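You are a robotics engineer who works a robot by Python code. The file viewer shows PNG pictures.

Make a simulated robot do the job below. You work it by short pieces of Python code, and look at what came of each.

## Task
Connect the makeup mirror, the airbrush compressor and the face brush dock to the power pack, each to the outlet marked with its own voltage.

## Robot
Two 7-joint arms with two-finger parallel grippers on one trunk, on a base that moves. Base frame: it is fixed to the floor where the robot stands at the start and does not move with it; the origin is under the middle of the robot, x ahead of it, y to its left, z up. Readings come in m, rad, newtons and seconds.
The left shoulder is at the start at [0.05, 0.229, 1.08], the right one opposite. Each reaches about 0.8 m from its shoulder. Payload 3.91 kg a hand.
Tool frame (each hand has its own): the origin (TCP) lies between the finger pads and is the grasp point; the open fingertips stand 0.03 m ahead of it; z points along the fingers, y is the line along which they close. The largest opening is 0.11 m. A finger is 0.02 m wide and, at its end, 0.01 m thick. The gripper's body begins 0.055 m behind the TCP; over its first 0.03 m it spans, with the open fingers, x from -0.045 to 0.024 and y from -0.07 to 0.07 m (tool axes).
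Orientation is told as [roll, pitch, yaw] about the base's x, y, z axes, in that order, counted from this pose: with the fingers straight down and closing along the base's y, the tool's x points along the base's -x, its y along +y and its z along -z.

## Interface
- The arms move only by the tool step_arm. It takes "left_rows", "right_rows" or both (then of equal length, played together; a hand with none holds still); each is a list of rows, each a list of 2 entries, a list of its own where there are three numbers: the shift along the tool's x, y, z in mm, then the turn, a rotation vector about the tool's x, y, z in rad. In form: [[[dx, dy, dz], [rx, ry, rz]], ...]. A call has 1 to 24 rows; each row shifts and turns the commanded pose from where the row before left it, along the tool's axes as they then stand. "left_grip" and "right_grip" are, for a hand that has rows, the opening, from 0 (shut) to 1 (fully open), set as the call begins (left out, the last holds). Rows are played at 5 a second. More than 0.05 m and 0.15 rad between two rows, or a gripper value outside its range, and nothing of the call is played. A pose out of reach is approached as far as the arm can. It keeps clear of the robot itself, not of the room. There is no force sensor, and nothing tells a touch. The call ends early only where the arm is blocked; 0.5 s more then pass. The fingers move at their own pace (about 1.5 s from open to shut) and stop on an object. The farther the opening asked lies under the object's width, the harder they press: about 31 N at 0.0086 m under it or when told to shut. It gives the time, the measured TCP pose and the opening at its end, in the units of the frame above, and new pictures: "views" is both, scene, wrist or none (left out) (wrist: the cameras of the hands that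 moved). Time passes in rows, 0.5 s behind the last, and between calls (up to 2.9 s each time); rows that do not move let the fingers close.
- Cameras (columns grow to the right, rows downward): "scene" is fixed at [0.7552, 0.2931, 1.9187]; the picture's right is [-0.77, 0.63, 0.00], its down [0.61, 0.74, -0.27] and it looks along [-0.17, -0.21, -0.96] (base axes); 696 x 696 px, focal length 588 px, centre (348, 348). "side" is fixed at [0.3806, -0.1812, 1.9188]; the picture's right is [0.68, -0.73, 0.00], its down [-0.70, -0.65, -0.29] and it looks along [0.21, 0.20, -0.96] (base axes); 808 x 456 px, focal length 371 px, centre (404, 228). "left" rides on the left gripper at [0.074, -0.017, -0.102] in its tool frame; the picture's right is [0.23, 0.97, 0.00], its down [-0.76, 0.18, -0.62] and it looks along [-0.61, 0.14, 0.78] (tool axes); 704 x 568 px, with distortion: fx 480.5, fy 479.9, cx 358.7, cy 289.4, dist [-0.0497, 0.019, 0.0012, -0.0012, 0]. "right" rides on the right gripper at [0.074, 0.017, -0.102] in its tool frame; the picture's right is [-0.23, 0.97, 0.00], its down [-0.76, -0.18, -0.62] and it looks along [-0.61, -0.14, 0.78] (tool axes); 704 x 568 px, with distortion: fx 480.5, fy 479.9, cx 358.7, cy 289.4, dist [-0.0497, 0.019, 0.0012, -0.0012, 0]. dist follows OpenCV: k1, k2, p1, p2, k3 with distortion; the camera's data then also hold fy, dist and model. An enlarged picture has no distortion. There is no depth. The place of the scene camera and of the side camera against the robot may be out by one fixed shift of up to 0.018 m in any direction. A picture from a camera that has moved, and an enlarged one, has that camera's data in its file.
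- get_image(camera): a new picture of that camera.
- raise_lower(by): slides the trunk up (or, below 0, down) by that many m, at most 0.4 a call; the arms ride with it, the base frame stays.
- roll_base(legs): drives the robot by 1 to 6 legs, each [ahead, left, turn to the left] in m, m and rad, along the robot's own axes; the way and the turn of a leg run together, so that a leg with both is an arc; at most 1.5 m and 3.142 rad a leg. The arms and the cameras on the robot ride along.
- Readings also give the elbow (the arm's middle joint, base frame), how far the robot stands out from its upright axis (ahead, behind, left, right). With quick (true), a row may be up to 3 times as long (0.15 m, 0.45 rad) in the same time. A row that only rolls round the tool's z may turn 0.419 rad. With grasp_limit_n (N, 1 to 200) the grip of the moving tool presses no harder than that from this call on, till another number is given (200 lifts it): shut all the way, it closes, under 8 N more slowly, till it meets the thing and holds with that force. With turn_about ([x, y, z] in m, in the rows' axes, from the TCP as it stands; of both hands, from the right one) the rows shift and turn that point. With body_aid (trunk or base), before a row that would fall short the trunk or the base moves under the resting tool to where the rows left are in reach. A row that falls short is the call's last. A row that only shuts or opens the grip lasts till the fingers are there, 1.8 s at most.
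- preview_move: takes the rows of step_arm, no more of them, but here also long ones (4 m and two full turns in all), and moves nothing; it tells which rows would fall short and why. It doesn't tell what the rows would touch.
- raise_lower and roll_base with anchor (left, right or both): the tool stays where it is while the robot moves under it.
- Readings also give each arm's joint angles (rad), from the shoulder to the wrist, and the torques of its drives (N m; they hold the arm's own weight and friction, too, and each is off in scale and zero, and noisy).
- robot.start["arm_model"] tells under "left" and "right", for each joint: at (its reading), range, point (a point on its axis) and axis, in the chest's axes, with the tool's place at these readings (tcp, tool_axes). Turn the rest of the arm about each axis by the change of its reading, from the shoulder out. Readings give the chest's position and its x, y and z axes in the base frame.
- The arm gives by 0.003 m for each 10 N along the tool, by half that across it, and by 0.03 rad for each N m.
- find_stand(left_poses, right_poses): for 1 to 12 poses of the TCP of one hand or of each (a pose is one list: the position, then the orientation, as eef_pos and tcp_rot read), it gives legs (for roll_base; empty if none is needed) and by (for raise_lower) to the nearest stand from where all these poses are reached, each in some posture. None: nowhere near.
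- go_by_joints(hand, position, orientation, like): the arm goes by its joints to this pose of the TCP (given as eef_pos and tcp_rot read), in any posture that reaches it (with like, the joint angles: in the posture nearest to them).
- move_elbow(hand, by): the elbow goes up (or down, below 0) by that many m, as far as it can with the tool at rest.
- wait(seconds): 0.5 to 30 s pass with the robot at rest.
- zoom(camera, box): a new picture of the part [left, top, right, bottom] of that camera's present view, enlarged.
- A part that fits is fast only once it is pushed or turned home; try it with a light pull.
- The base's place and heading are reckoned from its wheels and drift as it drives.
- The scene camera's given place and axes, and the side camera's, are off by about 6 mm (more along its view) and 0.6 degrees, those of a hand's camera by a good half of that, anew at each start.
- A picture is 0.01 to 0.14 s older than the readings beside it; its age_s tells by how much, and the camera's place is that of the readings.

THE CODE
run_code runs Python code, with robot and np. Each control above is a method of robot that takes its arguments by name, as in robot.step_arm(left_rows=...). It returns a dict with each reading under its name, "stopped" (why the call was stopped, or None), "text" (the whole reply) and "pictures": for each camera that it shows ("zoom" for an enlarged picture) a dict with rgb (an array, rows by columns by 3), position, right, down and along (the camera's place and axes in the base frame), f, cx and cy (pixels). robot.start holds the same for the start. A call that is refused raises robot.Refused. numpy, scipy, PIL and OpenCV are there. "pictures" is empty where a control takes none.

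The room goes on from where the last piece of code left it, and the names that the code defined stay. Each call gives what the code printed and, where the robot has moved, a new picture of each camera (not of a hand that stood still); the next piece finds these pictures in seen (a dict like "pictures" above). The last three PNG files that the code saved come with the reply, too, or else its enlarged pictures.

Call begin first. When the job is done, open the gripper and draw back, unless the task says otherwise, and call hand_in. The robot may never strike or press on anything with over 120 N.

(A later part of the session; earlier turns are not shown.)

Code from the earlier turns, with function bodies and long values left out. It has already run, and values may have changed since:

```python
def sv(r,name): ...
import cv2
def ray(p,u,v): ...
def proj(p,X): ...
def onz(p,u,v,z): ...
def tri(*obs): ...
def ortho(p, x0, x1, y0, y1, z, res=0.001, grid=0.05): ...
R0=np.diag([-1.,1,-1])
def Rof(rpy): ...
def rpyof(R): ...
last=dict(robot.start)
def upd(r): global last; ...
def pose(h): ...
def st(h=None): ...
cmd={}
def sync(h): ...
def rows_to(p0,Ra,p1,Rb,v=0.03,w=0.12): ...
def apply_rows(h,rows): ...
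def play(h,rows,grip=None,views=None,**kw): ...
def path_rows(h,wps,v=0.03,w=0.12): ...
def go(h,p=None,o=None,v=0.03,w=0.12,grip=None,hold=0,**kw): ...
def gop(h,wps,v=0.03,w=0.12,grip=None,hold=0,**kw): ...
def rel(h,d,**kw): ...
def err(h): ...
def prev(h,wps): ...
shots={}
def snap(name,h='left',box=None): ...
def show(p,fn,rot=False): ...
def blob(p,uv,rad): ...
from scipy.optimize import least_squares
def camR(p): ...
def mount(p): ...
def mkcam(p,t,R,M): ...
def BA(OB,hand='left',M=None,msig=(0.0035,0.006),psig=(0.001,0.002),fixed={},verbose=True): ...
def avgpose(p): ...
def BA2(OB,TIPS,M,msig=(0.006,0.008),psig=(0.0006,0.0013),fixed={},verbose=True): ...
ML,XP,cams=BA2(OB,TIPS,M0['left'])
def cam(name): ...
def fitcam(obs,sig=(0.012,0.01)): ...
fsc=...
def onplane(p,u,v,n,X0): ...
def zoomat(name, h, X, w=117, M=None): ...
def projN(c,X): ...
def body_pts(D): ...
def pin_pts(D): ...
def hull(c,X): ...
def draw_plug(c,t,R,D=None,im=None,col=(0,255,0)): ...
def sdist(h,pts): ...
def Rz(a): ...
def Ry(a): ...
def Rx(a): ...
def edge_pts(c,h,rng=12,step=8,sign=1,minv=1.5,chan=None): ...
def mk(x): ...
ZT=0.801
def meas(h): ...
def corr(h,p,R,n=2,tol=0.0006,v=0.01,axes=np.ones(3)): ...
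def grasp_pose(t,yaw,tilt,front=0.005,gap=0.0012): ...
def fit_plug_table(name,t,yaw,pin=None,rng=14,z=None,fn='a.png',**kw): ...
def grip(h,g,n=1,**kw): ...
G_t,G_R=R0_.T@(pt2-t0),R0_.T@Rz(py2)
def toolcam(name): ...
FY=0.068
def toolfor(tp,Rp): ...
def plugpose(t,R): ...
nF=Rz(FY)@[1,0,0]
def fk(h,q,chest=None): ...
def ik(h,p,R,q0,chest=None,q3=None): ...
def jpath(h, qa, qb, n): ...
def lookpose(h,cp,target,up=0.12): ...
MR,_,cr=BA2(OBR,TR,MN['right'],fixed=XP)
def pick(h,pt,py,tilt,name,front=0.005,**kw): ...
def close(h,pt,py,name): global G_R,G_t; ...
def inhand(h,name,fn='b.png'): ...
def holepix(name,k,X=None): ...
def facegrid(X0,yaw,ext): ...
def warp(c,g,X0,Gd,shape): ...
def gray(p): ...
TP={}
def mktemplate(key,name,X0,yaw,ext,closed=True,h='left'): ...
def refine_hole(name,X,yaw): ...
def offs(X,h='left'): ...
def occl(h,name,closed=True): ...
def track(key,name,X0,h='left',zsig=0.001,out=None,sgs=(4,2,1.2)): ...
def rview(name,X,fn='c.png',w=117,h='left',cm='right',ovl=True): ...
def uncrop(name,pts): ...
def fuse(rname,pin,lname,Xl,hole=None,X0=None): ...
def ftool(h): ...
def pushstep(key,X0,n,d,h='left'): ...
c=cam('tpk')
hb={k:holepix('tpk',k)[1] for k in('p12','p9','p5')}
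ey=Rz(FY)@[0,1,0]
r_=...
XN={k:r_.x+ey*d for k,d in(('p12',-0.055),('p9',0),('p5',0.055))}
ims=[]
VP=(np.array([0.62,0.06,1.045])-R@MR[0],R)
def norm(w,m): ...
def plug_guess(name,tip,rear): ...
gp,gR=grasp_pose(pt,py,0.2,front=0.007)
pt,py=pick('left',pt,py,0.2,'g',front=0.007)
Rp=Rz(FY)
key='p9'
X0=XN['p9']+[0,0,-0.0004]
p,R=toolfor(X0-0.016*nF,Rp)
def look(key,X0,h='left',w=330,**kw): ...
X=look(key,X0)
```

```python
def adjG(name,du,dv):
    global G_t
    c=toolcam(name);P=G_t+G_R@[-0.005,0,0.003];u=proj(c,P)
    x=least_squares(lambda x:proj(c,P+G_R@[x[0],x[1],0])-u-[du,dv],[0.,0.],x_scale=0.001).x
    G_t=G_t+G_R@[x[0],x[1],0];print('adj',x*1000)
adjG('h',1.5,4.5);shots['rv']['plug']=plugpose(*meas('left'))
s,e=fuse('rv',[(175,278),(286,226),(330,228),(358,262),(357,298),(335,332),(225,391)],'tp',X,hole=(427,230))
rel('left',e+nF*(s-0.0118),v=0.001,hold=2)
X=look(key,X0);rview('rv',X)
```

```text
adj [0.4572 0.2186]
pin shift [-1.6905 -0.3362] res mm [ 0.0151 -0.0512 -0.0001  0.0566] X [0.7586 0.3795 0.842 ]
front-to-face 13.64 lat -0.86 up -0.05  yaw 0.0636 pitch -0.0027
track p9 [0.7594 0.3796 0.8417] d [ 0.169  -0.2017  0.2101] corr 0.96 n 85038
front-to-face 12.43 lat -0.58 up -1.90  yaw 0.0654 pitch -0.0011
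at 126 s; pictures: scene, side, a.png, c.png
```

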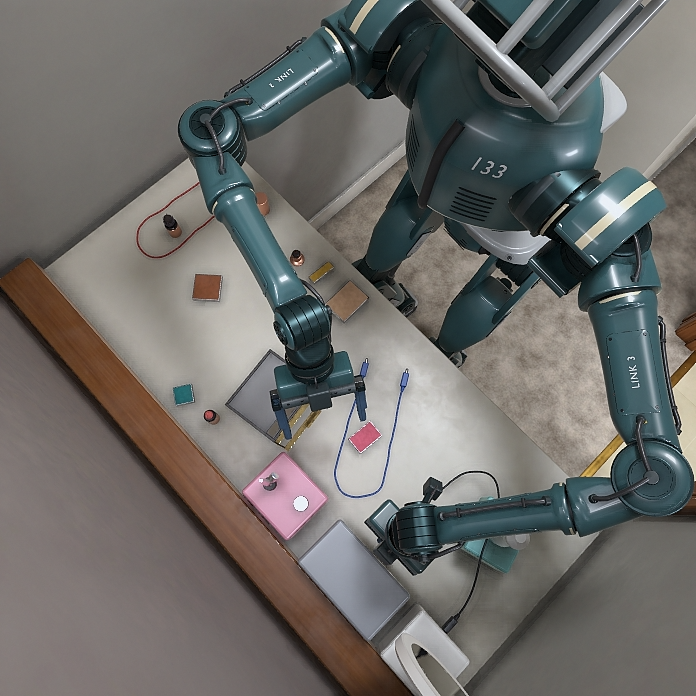

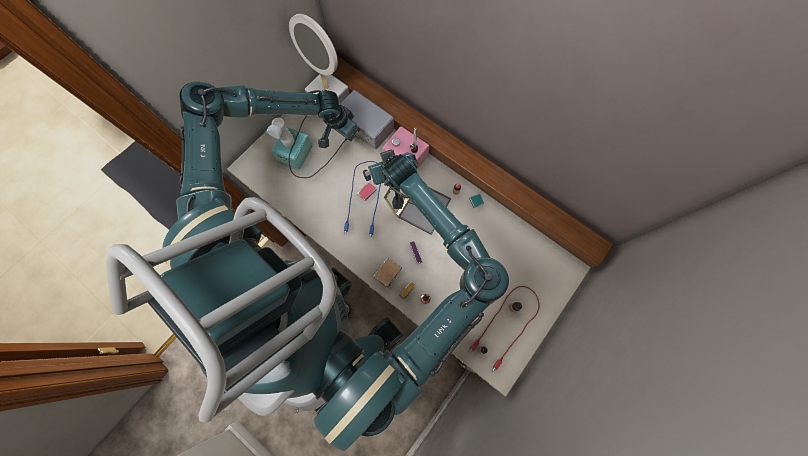

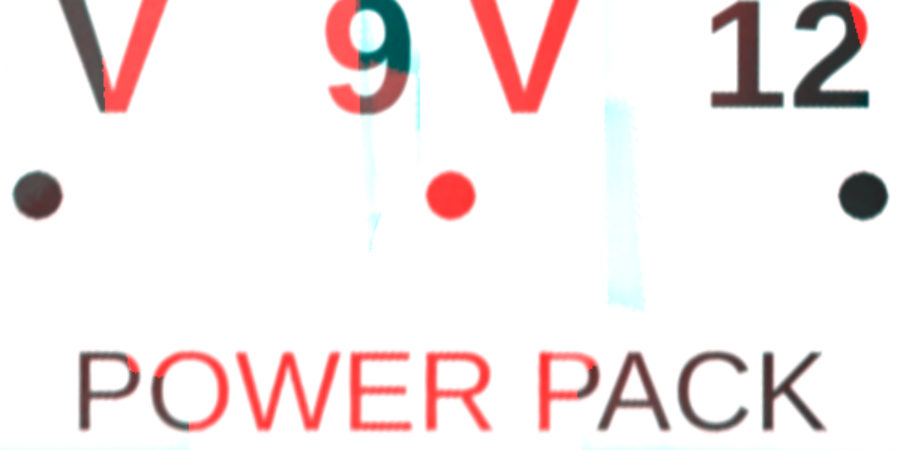

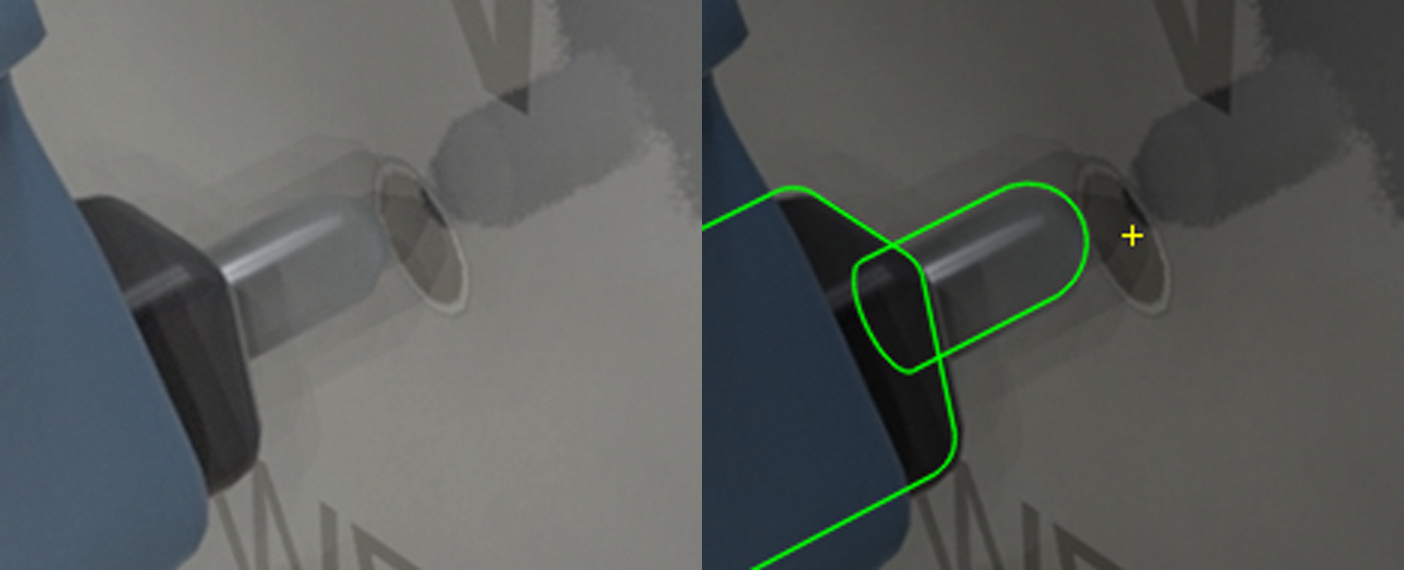

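```python
def servo(key,X0,bias,n,gap=0.012,h='left',tol=0.00035,it=6,w=330,gain=0.8,zsig=0.001):
    for i in range(it):
        zoomat('tp',h,X0,w=w);X=track(key,'tp',X0,sgs=(3,1.2),zsig=zsig);s,e=offs(X+bias,h)
        if np.linalg.norm(e)<tol and abs(s-gap)<0.001: break
        if i<it-1: rel(h,e*gain+n*np.clip(s-gap,-0.004,0.004)*0.8,v=0.002,hold=2)
    return X,s,e
bias=np.array([0.7586,0.3795,0.842])-np.array([0.7591,0.3796,0.8414])
X,s,e=servo(key,X0,bias,nF);rview('rv',X)
```

```text
track p9 [0.7594 0.3796 0.8417] d [ 0.1607 -0.2023  0.2184] corr 0.96 n 85021
front-to-face 11.91 lat -0.64 up -1.29  yaw 0.0654 pitch -0.0011
track p9 [0.7597 0.3786 0.8415] d [ 0.4808 -1.1879  0.0565] corr 0.96 n 84085
front-to-face 12.03 lat -0.72 up -0.12  yaw 0.0652 pitch -0.0020
track p9 [0.7585 0.3789 0.8418] d [-0.6483 -0.8317  0.3696] corr 0.96 n 85033
front-to-face 11.22 lat 0.07 up -0.11  yaw 0.0651 pitch -0.0013
at 127 s; pictures: scene, side, c.png
```

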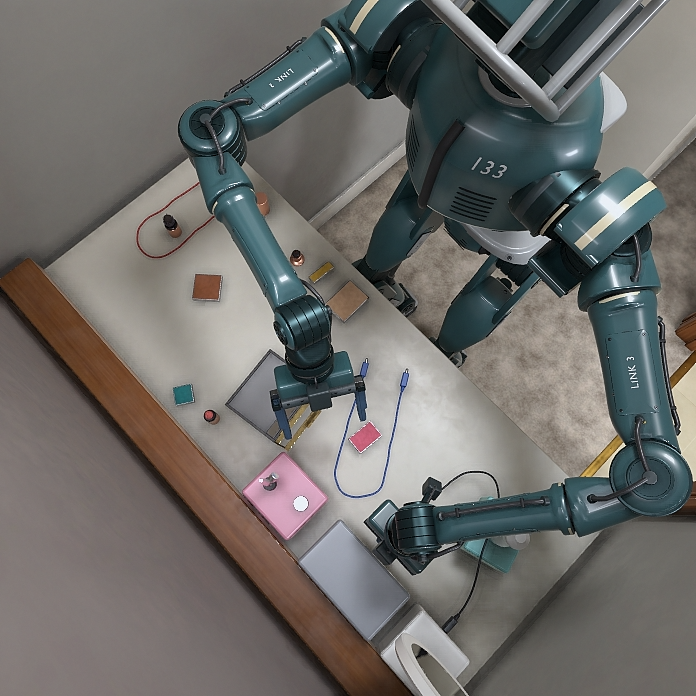

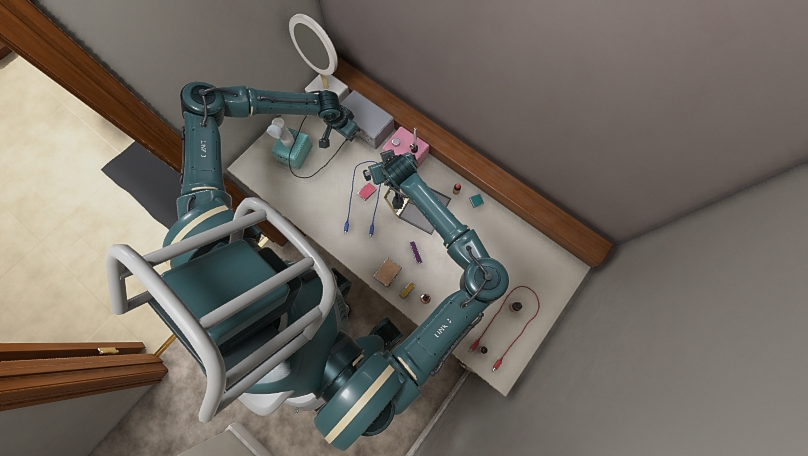

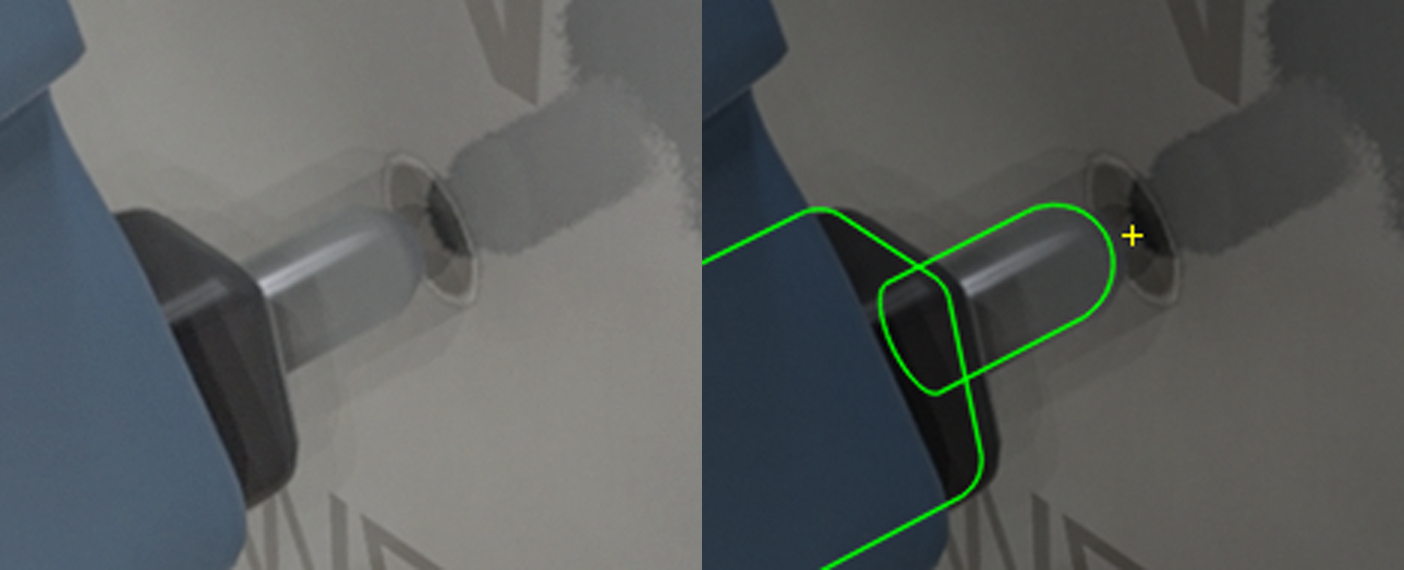

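```python
def pushstep(key,X0,n,d,h='left',bias=np.zeros(3),w=330,zsig=0.001):
    rel(h,n*d,v=0.001,hold=2)
    zoomat('tp',h,X0,w=w);X=track(key,'tp',X0,zsig=zsig,sgs=(3,1.2));s,e=offs(X+bias,h)
    print('   torques',last[h+'_joint torques'],'lag %.1f'%(err(h)[0]@n));return s,X
def wristF(h,tq0):
    dt=np.array(last[h+'_joint torques'])-tq0;q=last[h+'_joint angles']
    return np.hypot(dt[5],dt[4]/max(0.3,abs(np.sin(q[5]))))/0.218
def insert(key,X0,n,bias,h='left',**kw):
    tq0=np.array(last[h+'_joint torques']);sp=None
    for d in(0.005,0.004,0.003,0.003,0.003,0.002):
        s,X=pushstep(key,X0,n,d,h,bias,**kw);F=wristF(h,tq0);print('   F~%.1f'%F)
        if np.linalg.norm(X-X0)>0.004: print('box moved?');break
        if F>20: break
        if s<0.0008 and sp is not None and sp<0.0015: break
        sp=s
    return tq0
tq0=insert(key,X0,nF,bias);rview('rv',X);inhand('left','h')
```

```text
track p9 [0.7587 0.3792 0.8414] d [-0.5201 -0.5274 -0.0357] corr 0.96 n 87965
front-to-face 7.43 lat 0.36 up -0.25  yaw 0.0643 pitch -0.0037
   torques [17.56, -1.68, 5.92, -1.39, -0.61, 0.54, 0.33] lag 0.7
   F~3.0
track p9 [0.7587 0.3793 0.842 ] d [-0.4933 -0.4654  0.5198] corr 0.96 n 89163
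front-to-face 5.69 lat 0.37 up -0.31  yaw 0.0667 pitch -0.0074
   torques [19.06, -2.76, 6.91, -1.58, -0.83, 1.26, 0.3] lag -1.6
   F~6.1
track p9 [0.7582 0.3793 0.8419] d [-1.0321 -0.5213  0.4661] corr 0.96 n 91267
front-to-face 2.79 lat 0.33 up -0.31  yaw 0.0647 pitch -0.0084
   torques [20.62, -2.13, 7.59, -2.23, -0.94, 1.26, 0.28] lag -2.1
   F~6.5
track p9 [0.76   0.3791 0.8422] d [ 0.7882 -0.6795  0.749 ] corr 0.97 n 92211
front-to-face 0.55 lat 0.31 up -0.33  yaw 0.0642 pitch -0.0069
   torques [20.38, -2.8, 7.51, -1.77, -0.98, 1.6, 0.33] lag -1.8
   F~7.9
track p9 [0.7587 0.3786 0.8417] d [-0.529  -1.1327  0.2339] corr 0.97 n 92189
front-to-face 0.50 lat 0.33 up -0.32  yaw 0.0651 pitch -0.0122
   torques [21.73, -3.17, 8.59, -3.23, -1.52, 2.23, 0.33] lag -4.6
   F~12.0
at 133 s; pictures: scene, left, side, c.png, b.png
```

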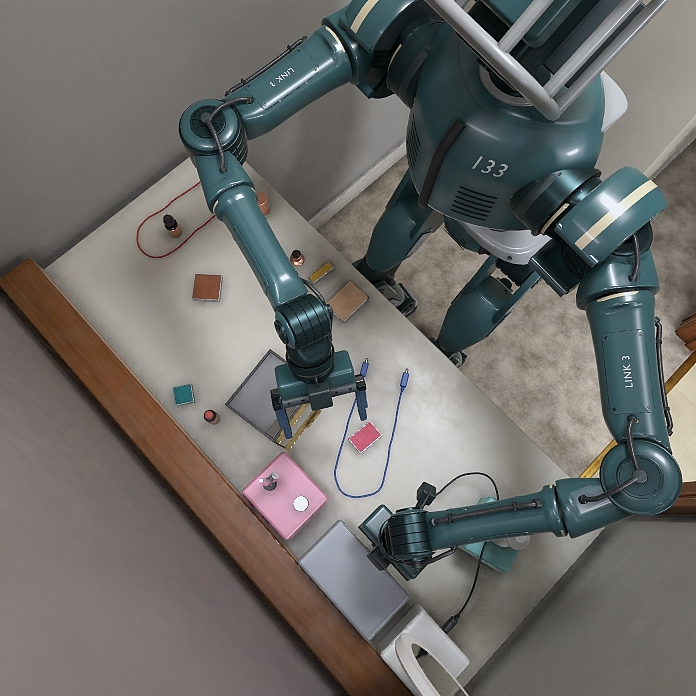

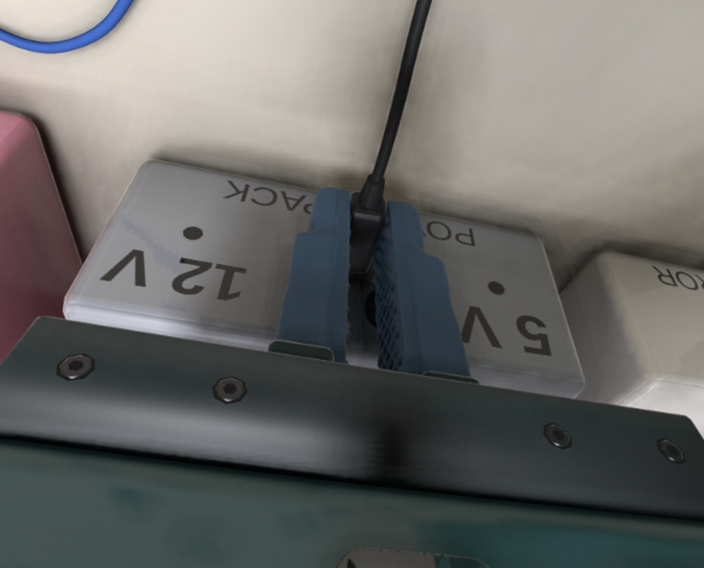

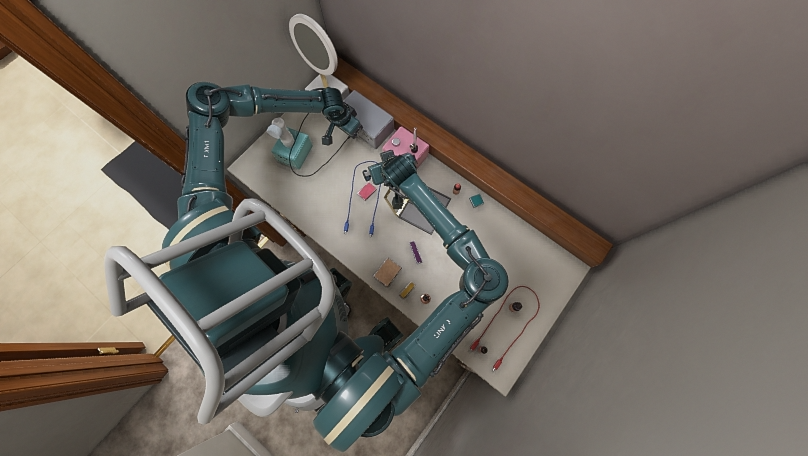

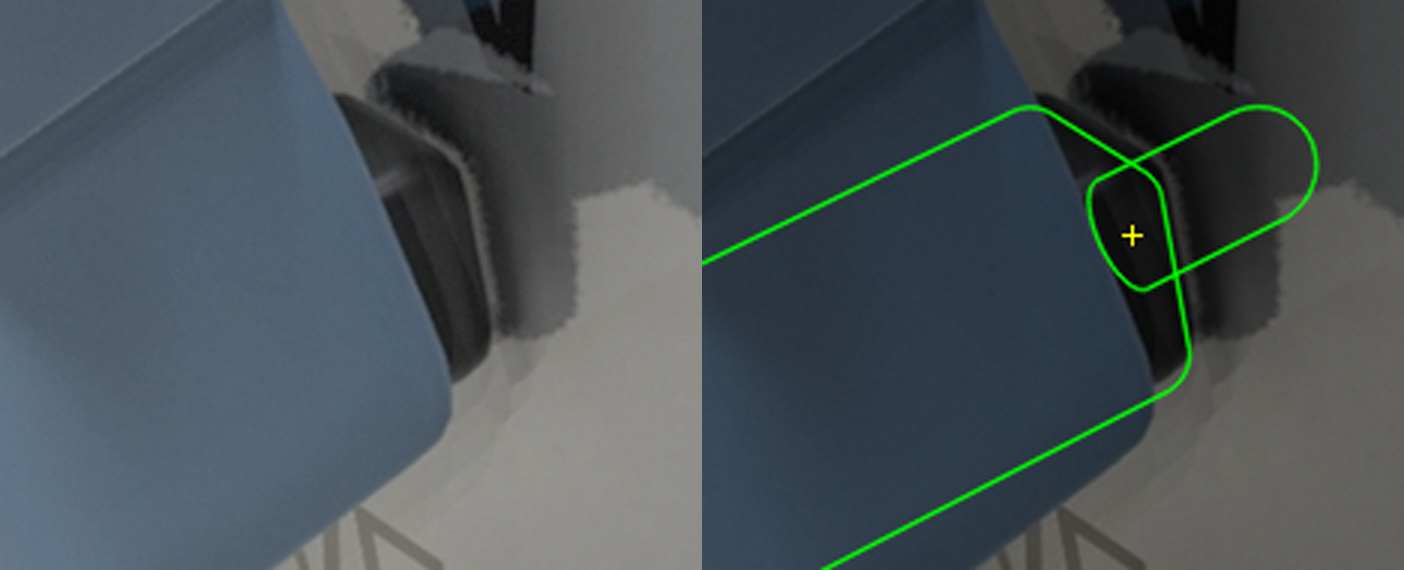

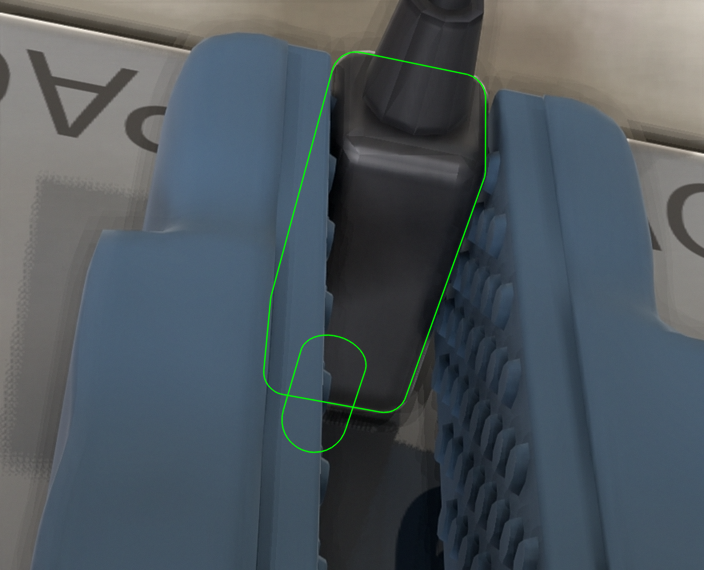

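```python
def finish(key,X0,n,bias,tq0,h='left',**kw):
    F=wristF(h,tq0);back=F*0.00055
    s,X=pushstep(key,X0,n,-back-0.0012,h,bias,**kw);print('   F~%.1f (pull)'%wristF(h,tq0))
    s,X=pushstep(key,X0,n,0.0016,h,bias,**kw);print('   F~%.1f'%wristF(h,tq0))
    return s
s=finish(key,X0,nF,bias,tq0)
assert s<0.001
grip('left',0.27,n=2)
up=-cmd['left'][1][:,2]
rel('left',up*0.03,v=0.006);rel('left',[-0.01,0,0.06],v=0.015,hold=1);st('left')
show(zoomat('c2','right',X0-0.015*nF,w=160),'b.png',rot=True)
```

```text
track p9 [0.7593 0.3795 0.8416] d [ 0.1157 -0.2448  0.0922] corr 0.97 n 92558
front-to-face 0.57 lat 0.34 up -0.27  yaw 0.0644 pitch 0.0043
   torques [16.46, -1.31, 5.45, 0.24, 0.31, -0.12, 0.25] lag 2.7
   F~3.0 (pull)
track p9 [0.7592 0.379  0.8412] d [-0.0318 -0.8075 -0.3061] corr 0.97 n 92229
front-to-face 0.61 lat 0.34 up -0.35  yaw 0.0652 pitch 0.0003
   torques [18.5, -2.31, 6.46, -0.2, 0.0, 0.58, 0.29] lag 1.2
   F~2.0
left [0.7191, 0.3768, 0.9565] [0.007, -0.197, 0.063] op 0.03 elb [0.4232, 0.5091, 1.2101] q [1.794, 1.08, -2.0, 1.662, 1.529, -1.176, 0.66]
base [0.2153, 0.023, -0.004] chest [0.2107, 0.0173, 1.1832] out [0.542, 0.295, 0.562, 0.295] t 140.0
at 140 s; pictures: scene, left, side, b.png
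```

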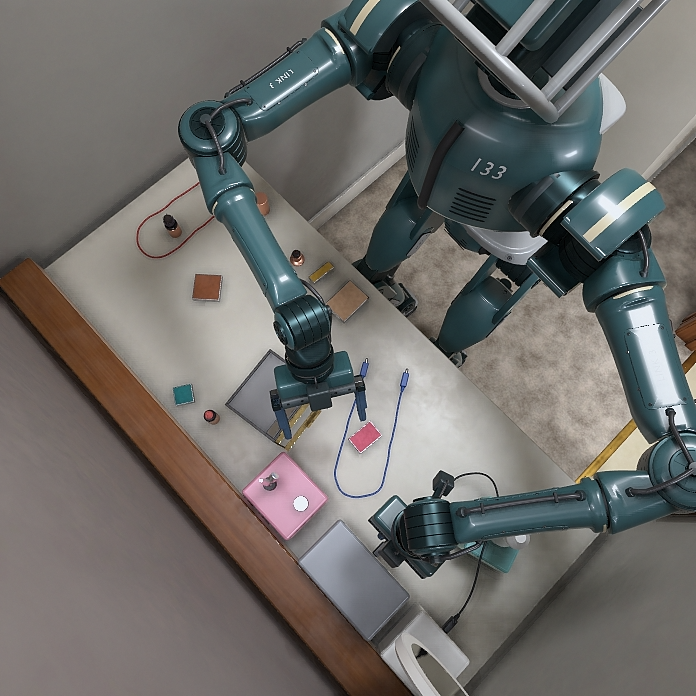

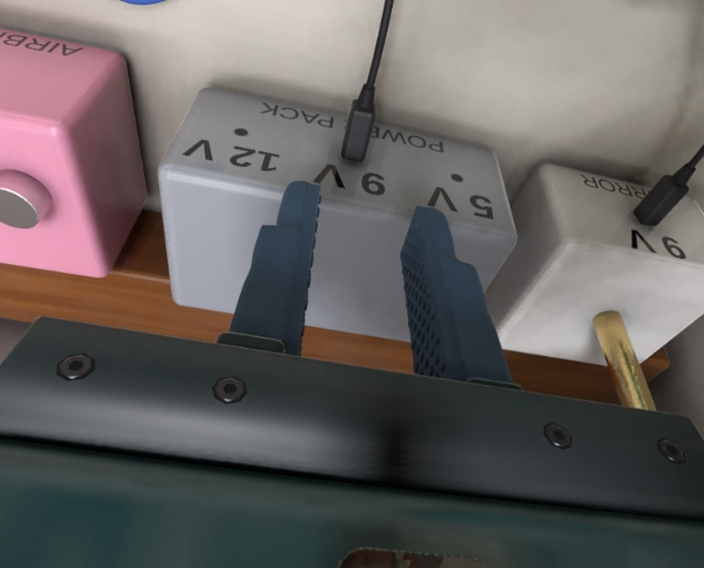

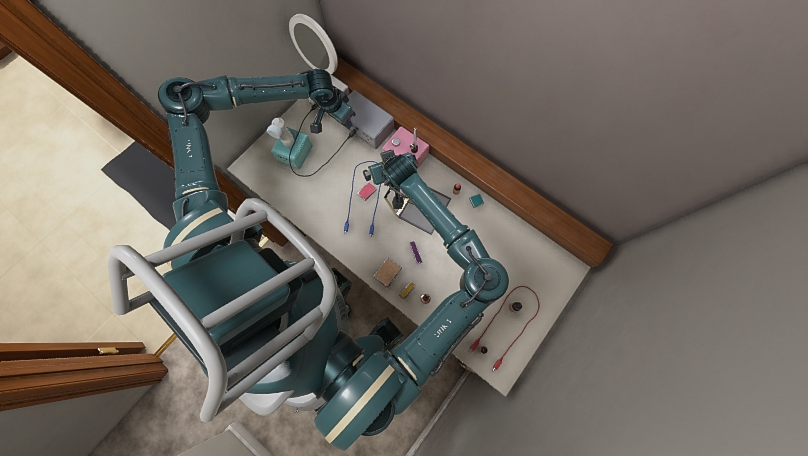

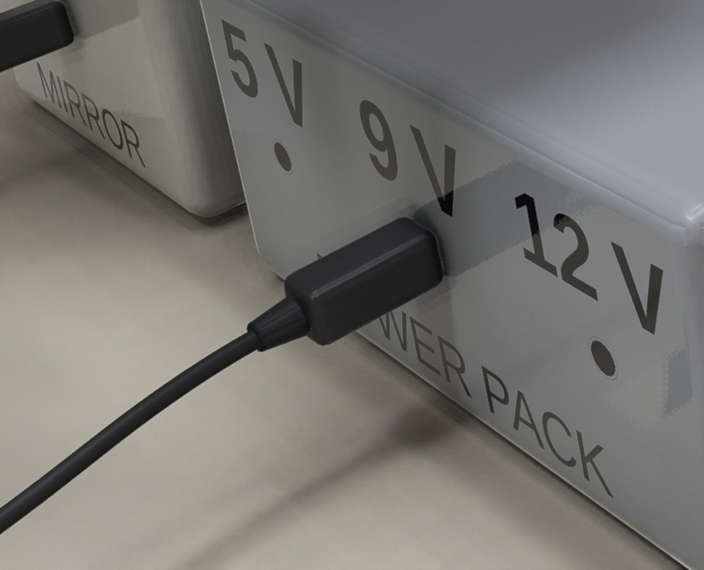

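```python
gop('right',[([0.66,0.12,1.08],None),([0.56,-0.16,1.14],[0,-0.1,0.3])],v=0.035)
gop('left',[([0.68,0.33,1.04],None),([0.56,0.17,1.03],[0,0,-0.6])],v=0.035,grip=0.36);st()
show(snap('o1','scene',[320,380,600,660]),'a.png')
show(snap('o2','side',[250,80,420,240]),'b.png')
prev('left',[([0.56,0.13,0.98],[0,0,-2.55]),([0.562,0.108,0.832],None)])
```

```text
left [0.5621, 0.1687, 1.0328] [-0.002, 0.004, -0.599] op 0.0399 elb [0.479, 0.4577, 1.2618] q [1.96, 0.803, -1.85, 2.203, 1.798, -1.424, 0.752]
right [0.5615, -0.1605, 1.1395] [0.002, -0.104, 0.301] op 0.11 elb [0.4519, -0.4433, 1.2609] q [1.946, 0.904, -1.454, 2.161, -1.229, 1.719, -2.15]
base [0.2153, 0.023, -0.004] chest [0.2102, 0.0171, 1.1822] out [0.4, 0.295, 0.504, 0.521] t 145.3
every row is in reach
at 145 s; pictures: scene, right, left, side, a.png, b.png
```

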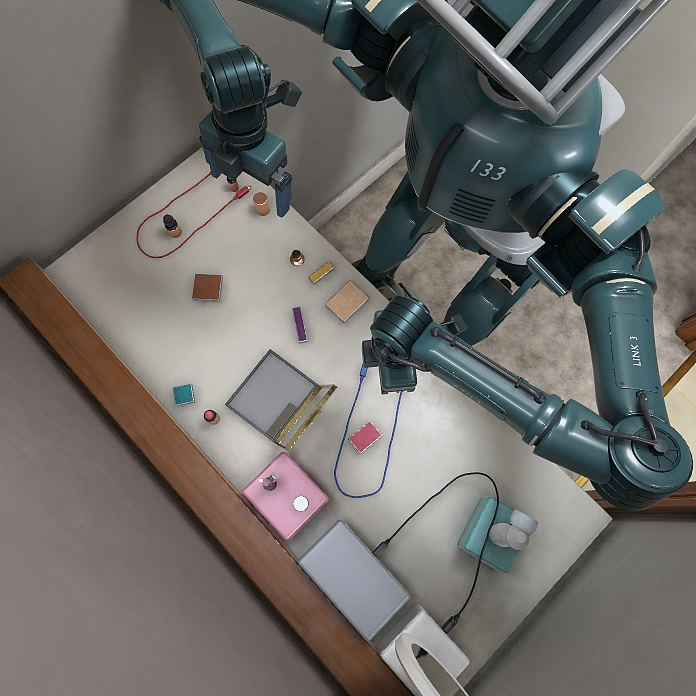

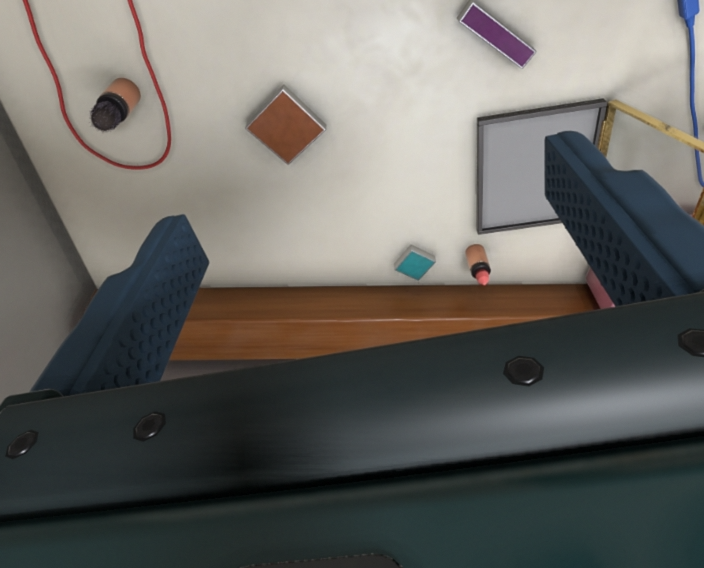

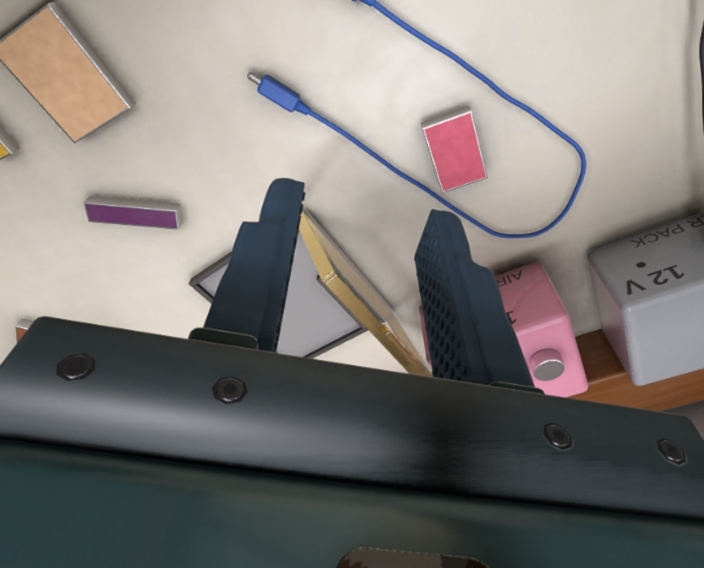

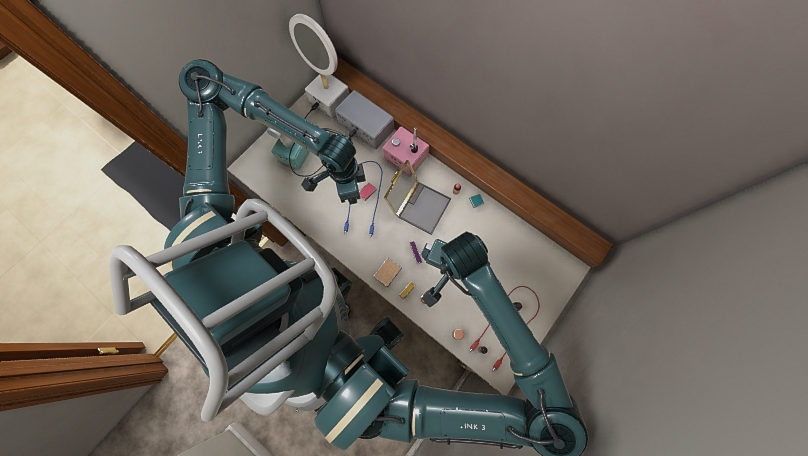

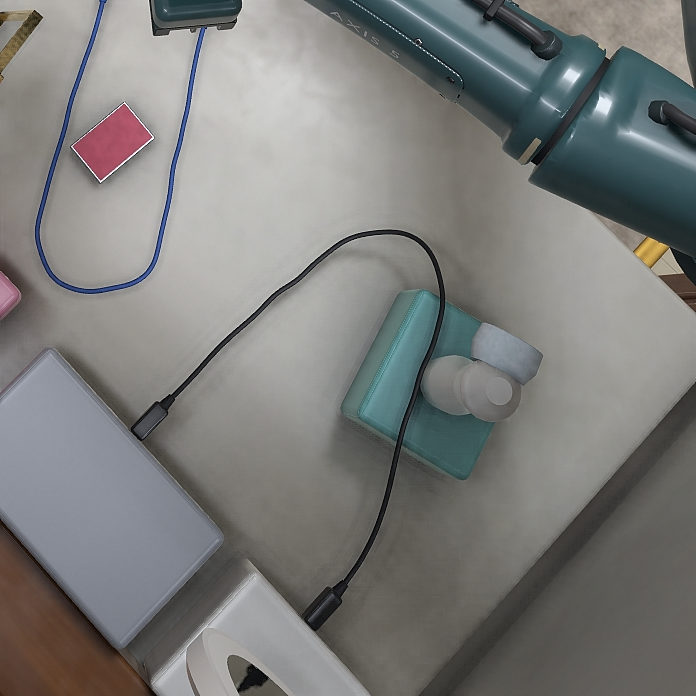

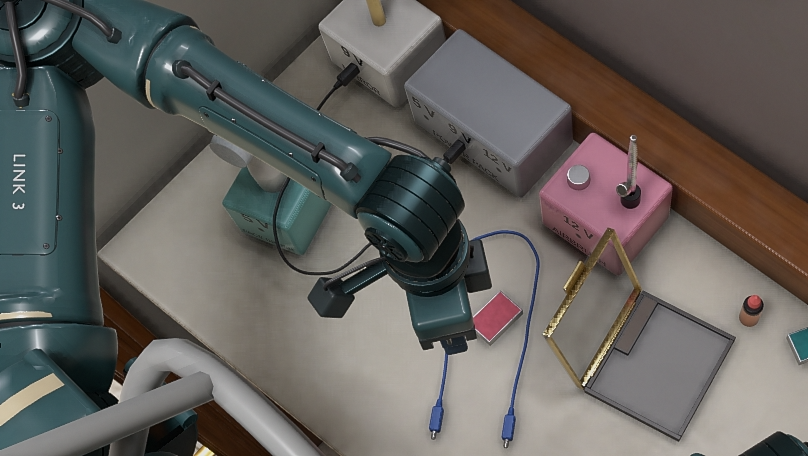

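```python
r=upd(robot.move_elbow(hand='right',by=0.08)); st('right')
def wallgap():
    bx,by,_=last['robot x, y, heading'];o=last['stands out']
    return 0.637-(by+o[2]),(by-o[3])+0.515
def predict(h,wps,q3=None):
    q=np.array(last[h+'_joint angles'])
    for p,o in wps:
        R=o if np.shape(o)==(3,3) else Rof(o)
        q,e,el=ik(h,np.array(p,float),R,q,q3=q3 if q3 is not None else q[2]);print(np.round(p,3),'q',q.round(2),'err %.3f'%e,'elbow',el.round(3),'wrist',(np.array(p)-0.19*R[:,2]).round(3))
print(wallgap())
A=fsc(shots['o1'])
print('cable on dock',[onz(A,u,v,z) for u,v,z in[(346,582,0.84),(381,520,0.855),(399,450,0.872),(420,380,0.873),(441,315,0.872),(415,237,0.85)]])
print('dock top',[onz(A,u,v,0.869) for u,v in[(425,290),(357,417),(467,480)]])
DY=0.326;nD=Rz(DY)@[1,0,0];eD=Rz(DY)@[0,1,0]
RB=Rz(DY)@Ry(0.35)@Rz(np.pi/2)@R0
print(rpyof(RB),RB[:,2],RB[:,0])
def tipto(t,R): return np.array(t)-0.03*R[:,2],R
wp=[tipto([0.65,0.44,1.0],RB),tipto([0.645,0.545,0.93],RB),tipto([0.645,0.545,0.845],RB),tipto([0.665,0.46,0.835],RB),tipto([0.64,0.41,0.83],RB)]
predict('left',wp,q3=-2.0);prev('left',[([0.62,0.3,1.05],[0,0,0.6])]+wp)
```

```text
right [0.5613, -0.1607, 1.1395] [0.002, -0.104, 0.301] op 0.11 elb [0.4049, -0.4358, 1.3418] q [2.44, 0.85, -2.016, 2.159, -1.061, 1.424, -2.285]
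base [0.2153, 0.023, -0.004] chest [0.2099, 0.0193, 1.1802] out [0.4, 0.295, 0.504, 0.518] t 146.5
(0.10999999999999999, 0.020000000000000018)
cable on dock [array([0.7096, 0.541 , 0.84  ]), array([0.6662, 0.5243, 0.855 ]), array([0.6287, 0.4964, 0.872 ]), array([0.5874, 0.4728, 0.873 ]), array([0.5471, 0.4513, 0.872 ]), array([0.5201, 0.4043, 0.85  ])]
dock top [array([0.5435, 0.4327, 0.869 ]), array([0.6357, 0.4637, 0.869 ]), array([0.6064, 0.5397, 0.869 ])]
[0.35   0.     1.8968] [-0.3248 -0.1098 -0.9394] [ 0.3203 -0.9473  0.    ]
[0.66  0.443 1.028] q [ 1.91  1.06 -2.    1.31  1.94 -1.79  2.12] err 0.000 elbow [0.425 0.508 1.228] wrist [0.721 0.464 1.207]
[0.655 0.548 0.958] q [ 1.71  1.07 -2.    0.97  1.87 -1.7   1.76] err 0.000 elbow [0.427 0.51  1.195] wrist [0.716 0.569 1.137]
[0.655 0.548 0.873] q [ 1.5   1.   -2.    0.86  1.92 -1.53  1.7 ] err 0.000 elbow [0.445 0.498 1.159] wrist [0.716 0.569 1.052]
[0.675 0.463 0.863] q [ 1.52  0.94 -2.    1.05  1.93 -1.47  1.94] err 0.000 elbow [0.46  0.486 1.161] wrist [0.736 0.484 1.042]
[0.65  0.413 0.858] q [ 1.53  0.99 -2.    1.31  1.88 -1.41  2.14] err 0.000 elbow [0.447 0.497 1.165] wrist [0.711 0.434 1.037]
every row is in reach
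at 146 s; pictures: scene, side
```

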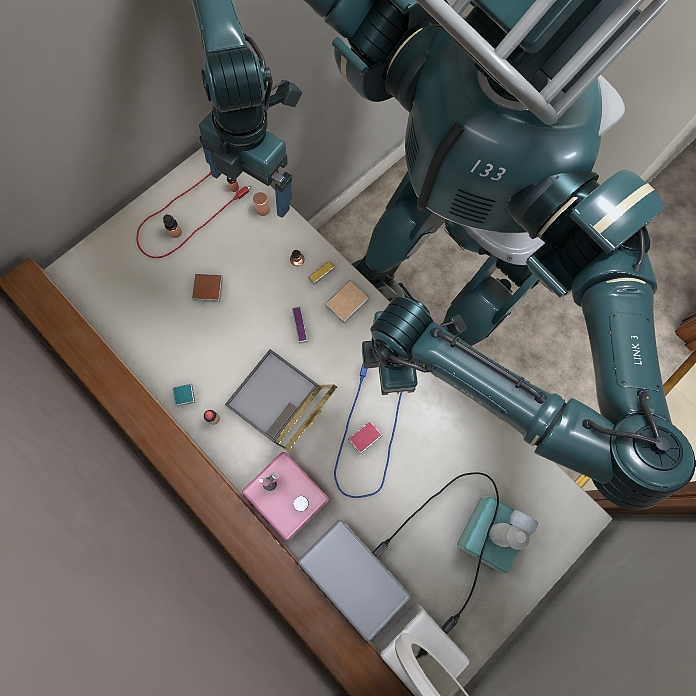

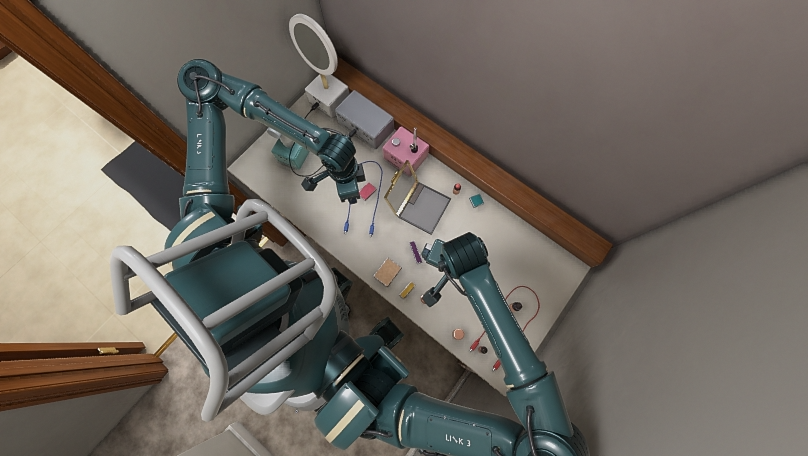

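```python
go('right',[0.67,-0.12,1.17],[0,-0.1,0.3]);print(wallgap())
RB=Rz(DY)@Ry(0.25)@Rz(np.pi/2)@R0
gop('left',[([0.62,0.3,1.07],[0,0,0.6]),tipto([0.65,0.44,1.0],RB)],v=0.03,grip=0.0);print(wallgap())
gop('left',[tipto([0.648,0.55,0.95],RB),tipto([0.648,0.55,0.89],RB)],v=0.015,hold=1);print(wallgap());st('left')
show(snap('o1','scene',[380,460,600,680]),'a.png')
show(snap('o2','side',[250,40,400,190]),'b.png')
```

```text
(0.10999999999999999, 0.08900000000000002)
(0.051999999999999935, 0.08900000000000002)
(0.018000000000000016, 0.09000000000000002)
left [0.6566, 0.5543, 0.9212] [0.249, 0.001, 1.9] op 0.0001 elb [0.4176, 0.5169, 1.192] q [1.738, 1.107, -2.129, 1.042, 1.904, -1.504, 1.768]
base [0.2153, 0.023, -0.004] chest [0.2112, 0.0172, 1.1783] out [0.532, 0.295, 0.596, 0.448] t 155.6
at 156 s; pictures: scene, right, left, side, a.png, b.png
```

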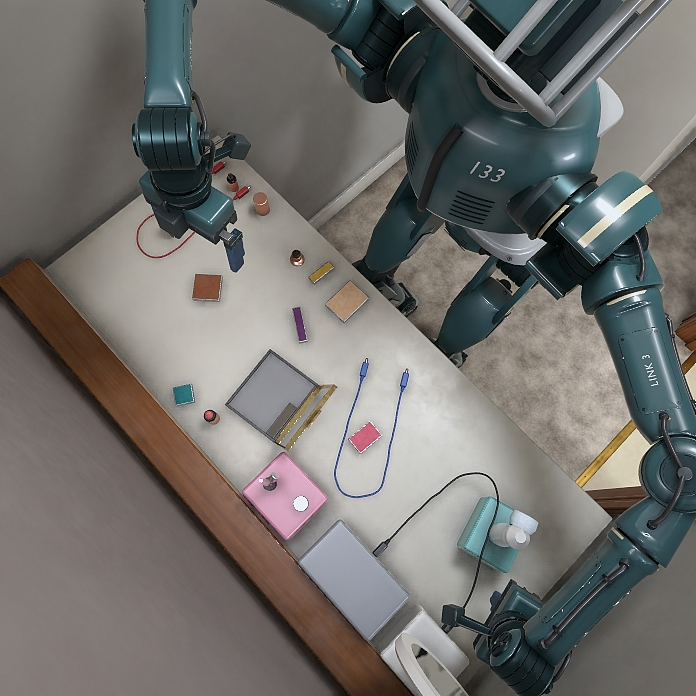

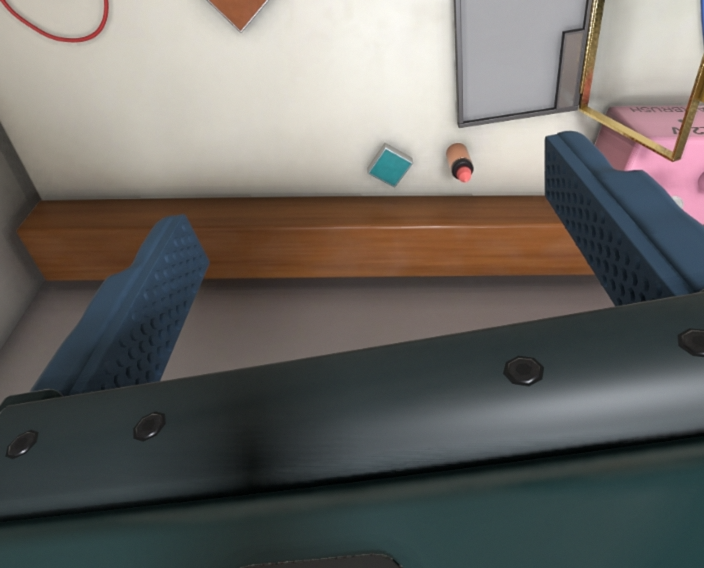

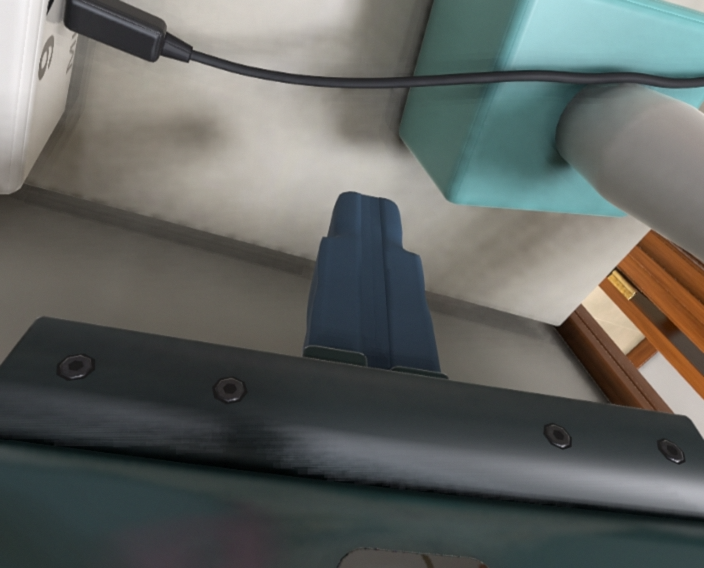

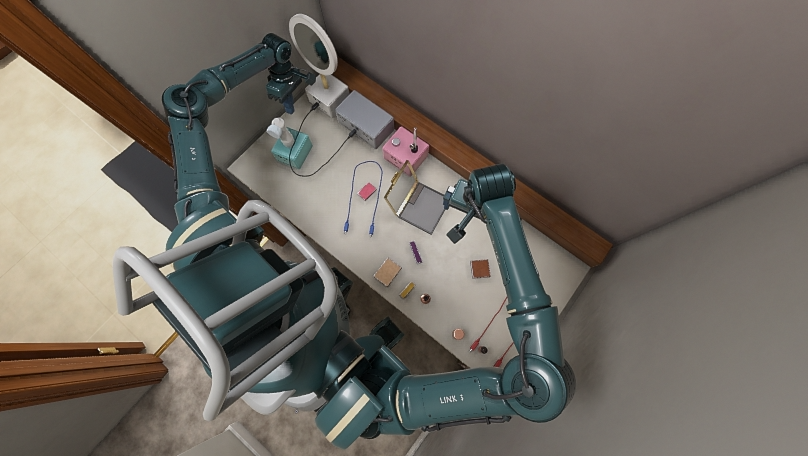

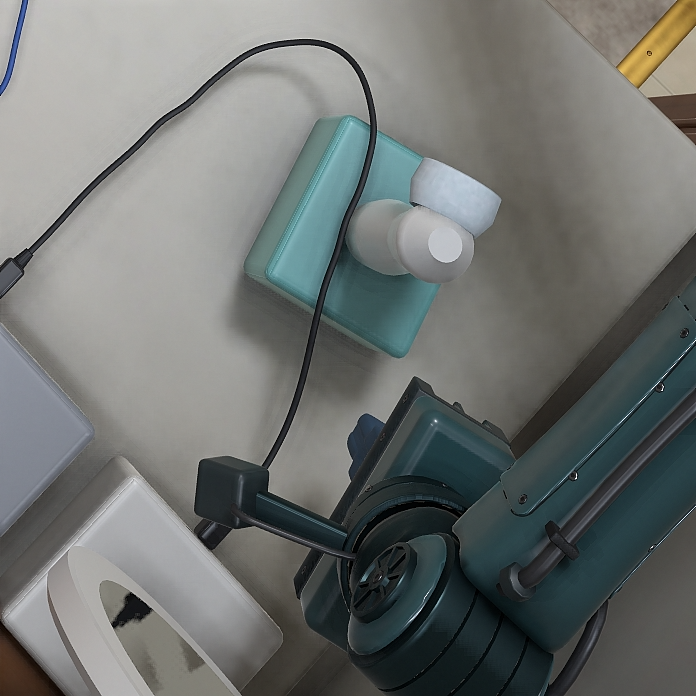

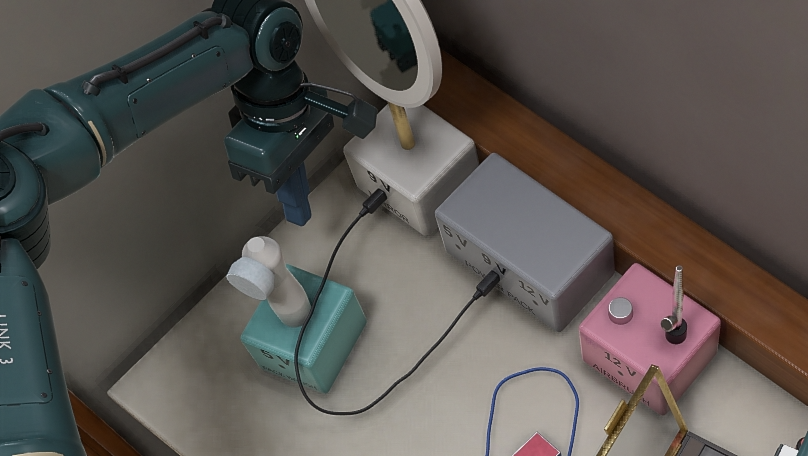

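```python
gop('left',[tipto([0.648,0.548,0.835],RB),tipto([0.660,0.48,0.83],RB)],v=0.008,hold=1)
show(snap('o1','left'),'a.png')
gop('left',[tipto([0.664,0.44,0.825],RB)],v=0.008,hold=2)
show(snap('o2','side',[250,60,400,210]),'b.png');st('left')
```

```text
left [0.6723, 0.4442, 0.8542] [0.246, 0.002, 1.899] op 0.0001 elb [0.4471, 0.4971, 1.1718] q [1.559, 0.99, -2.059, 1.23, 1.874, -1.316, 2.061]
base [0.2153, 0.023, -0.004] chest [0.2109, 0.0173, 1.185] out [0.548, 0.295, 0.545, 0.449] t 161.1
at 161 s; pictures: scene, left, side, a.png, b.png
```

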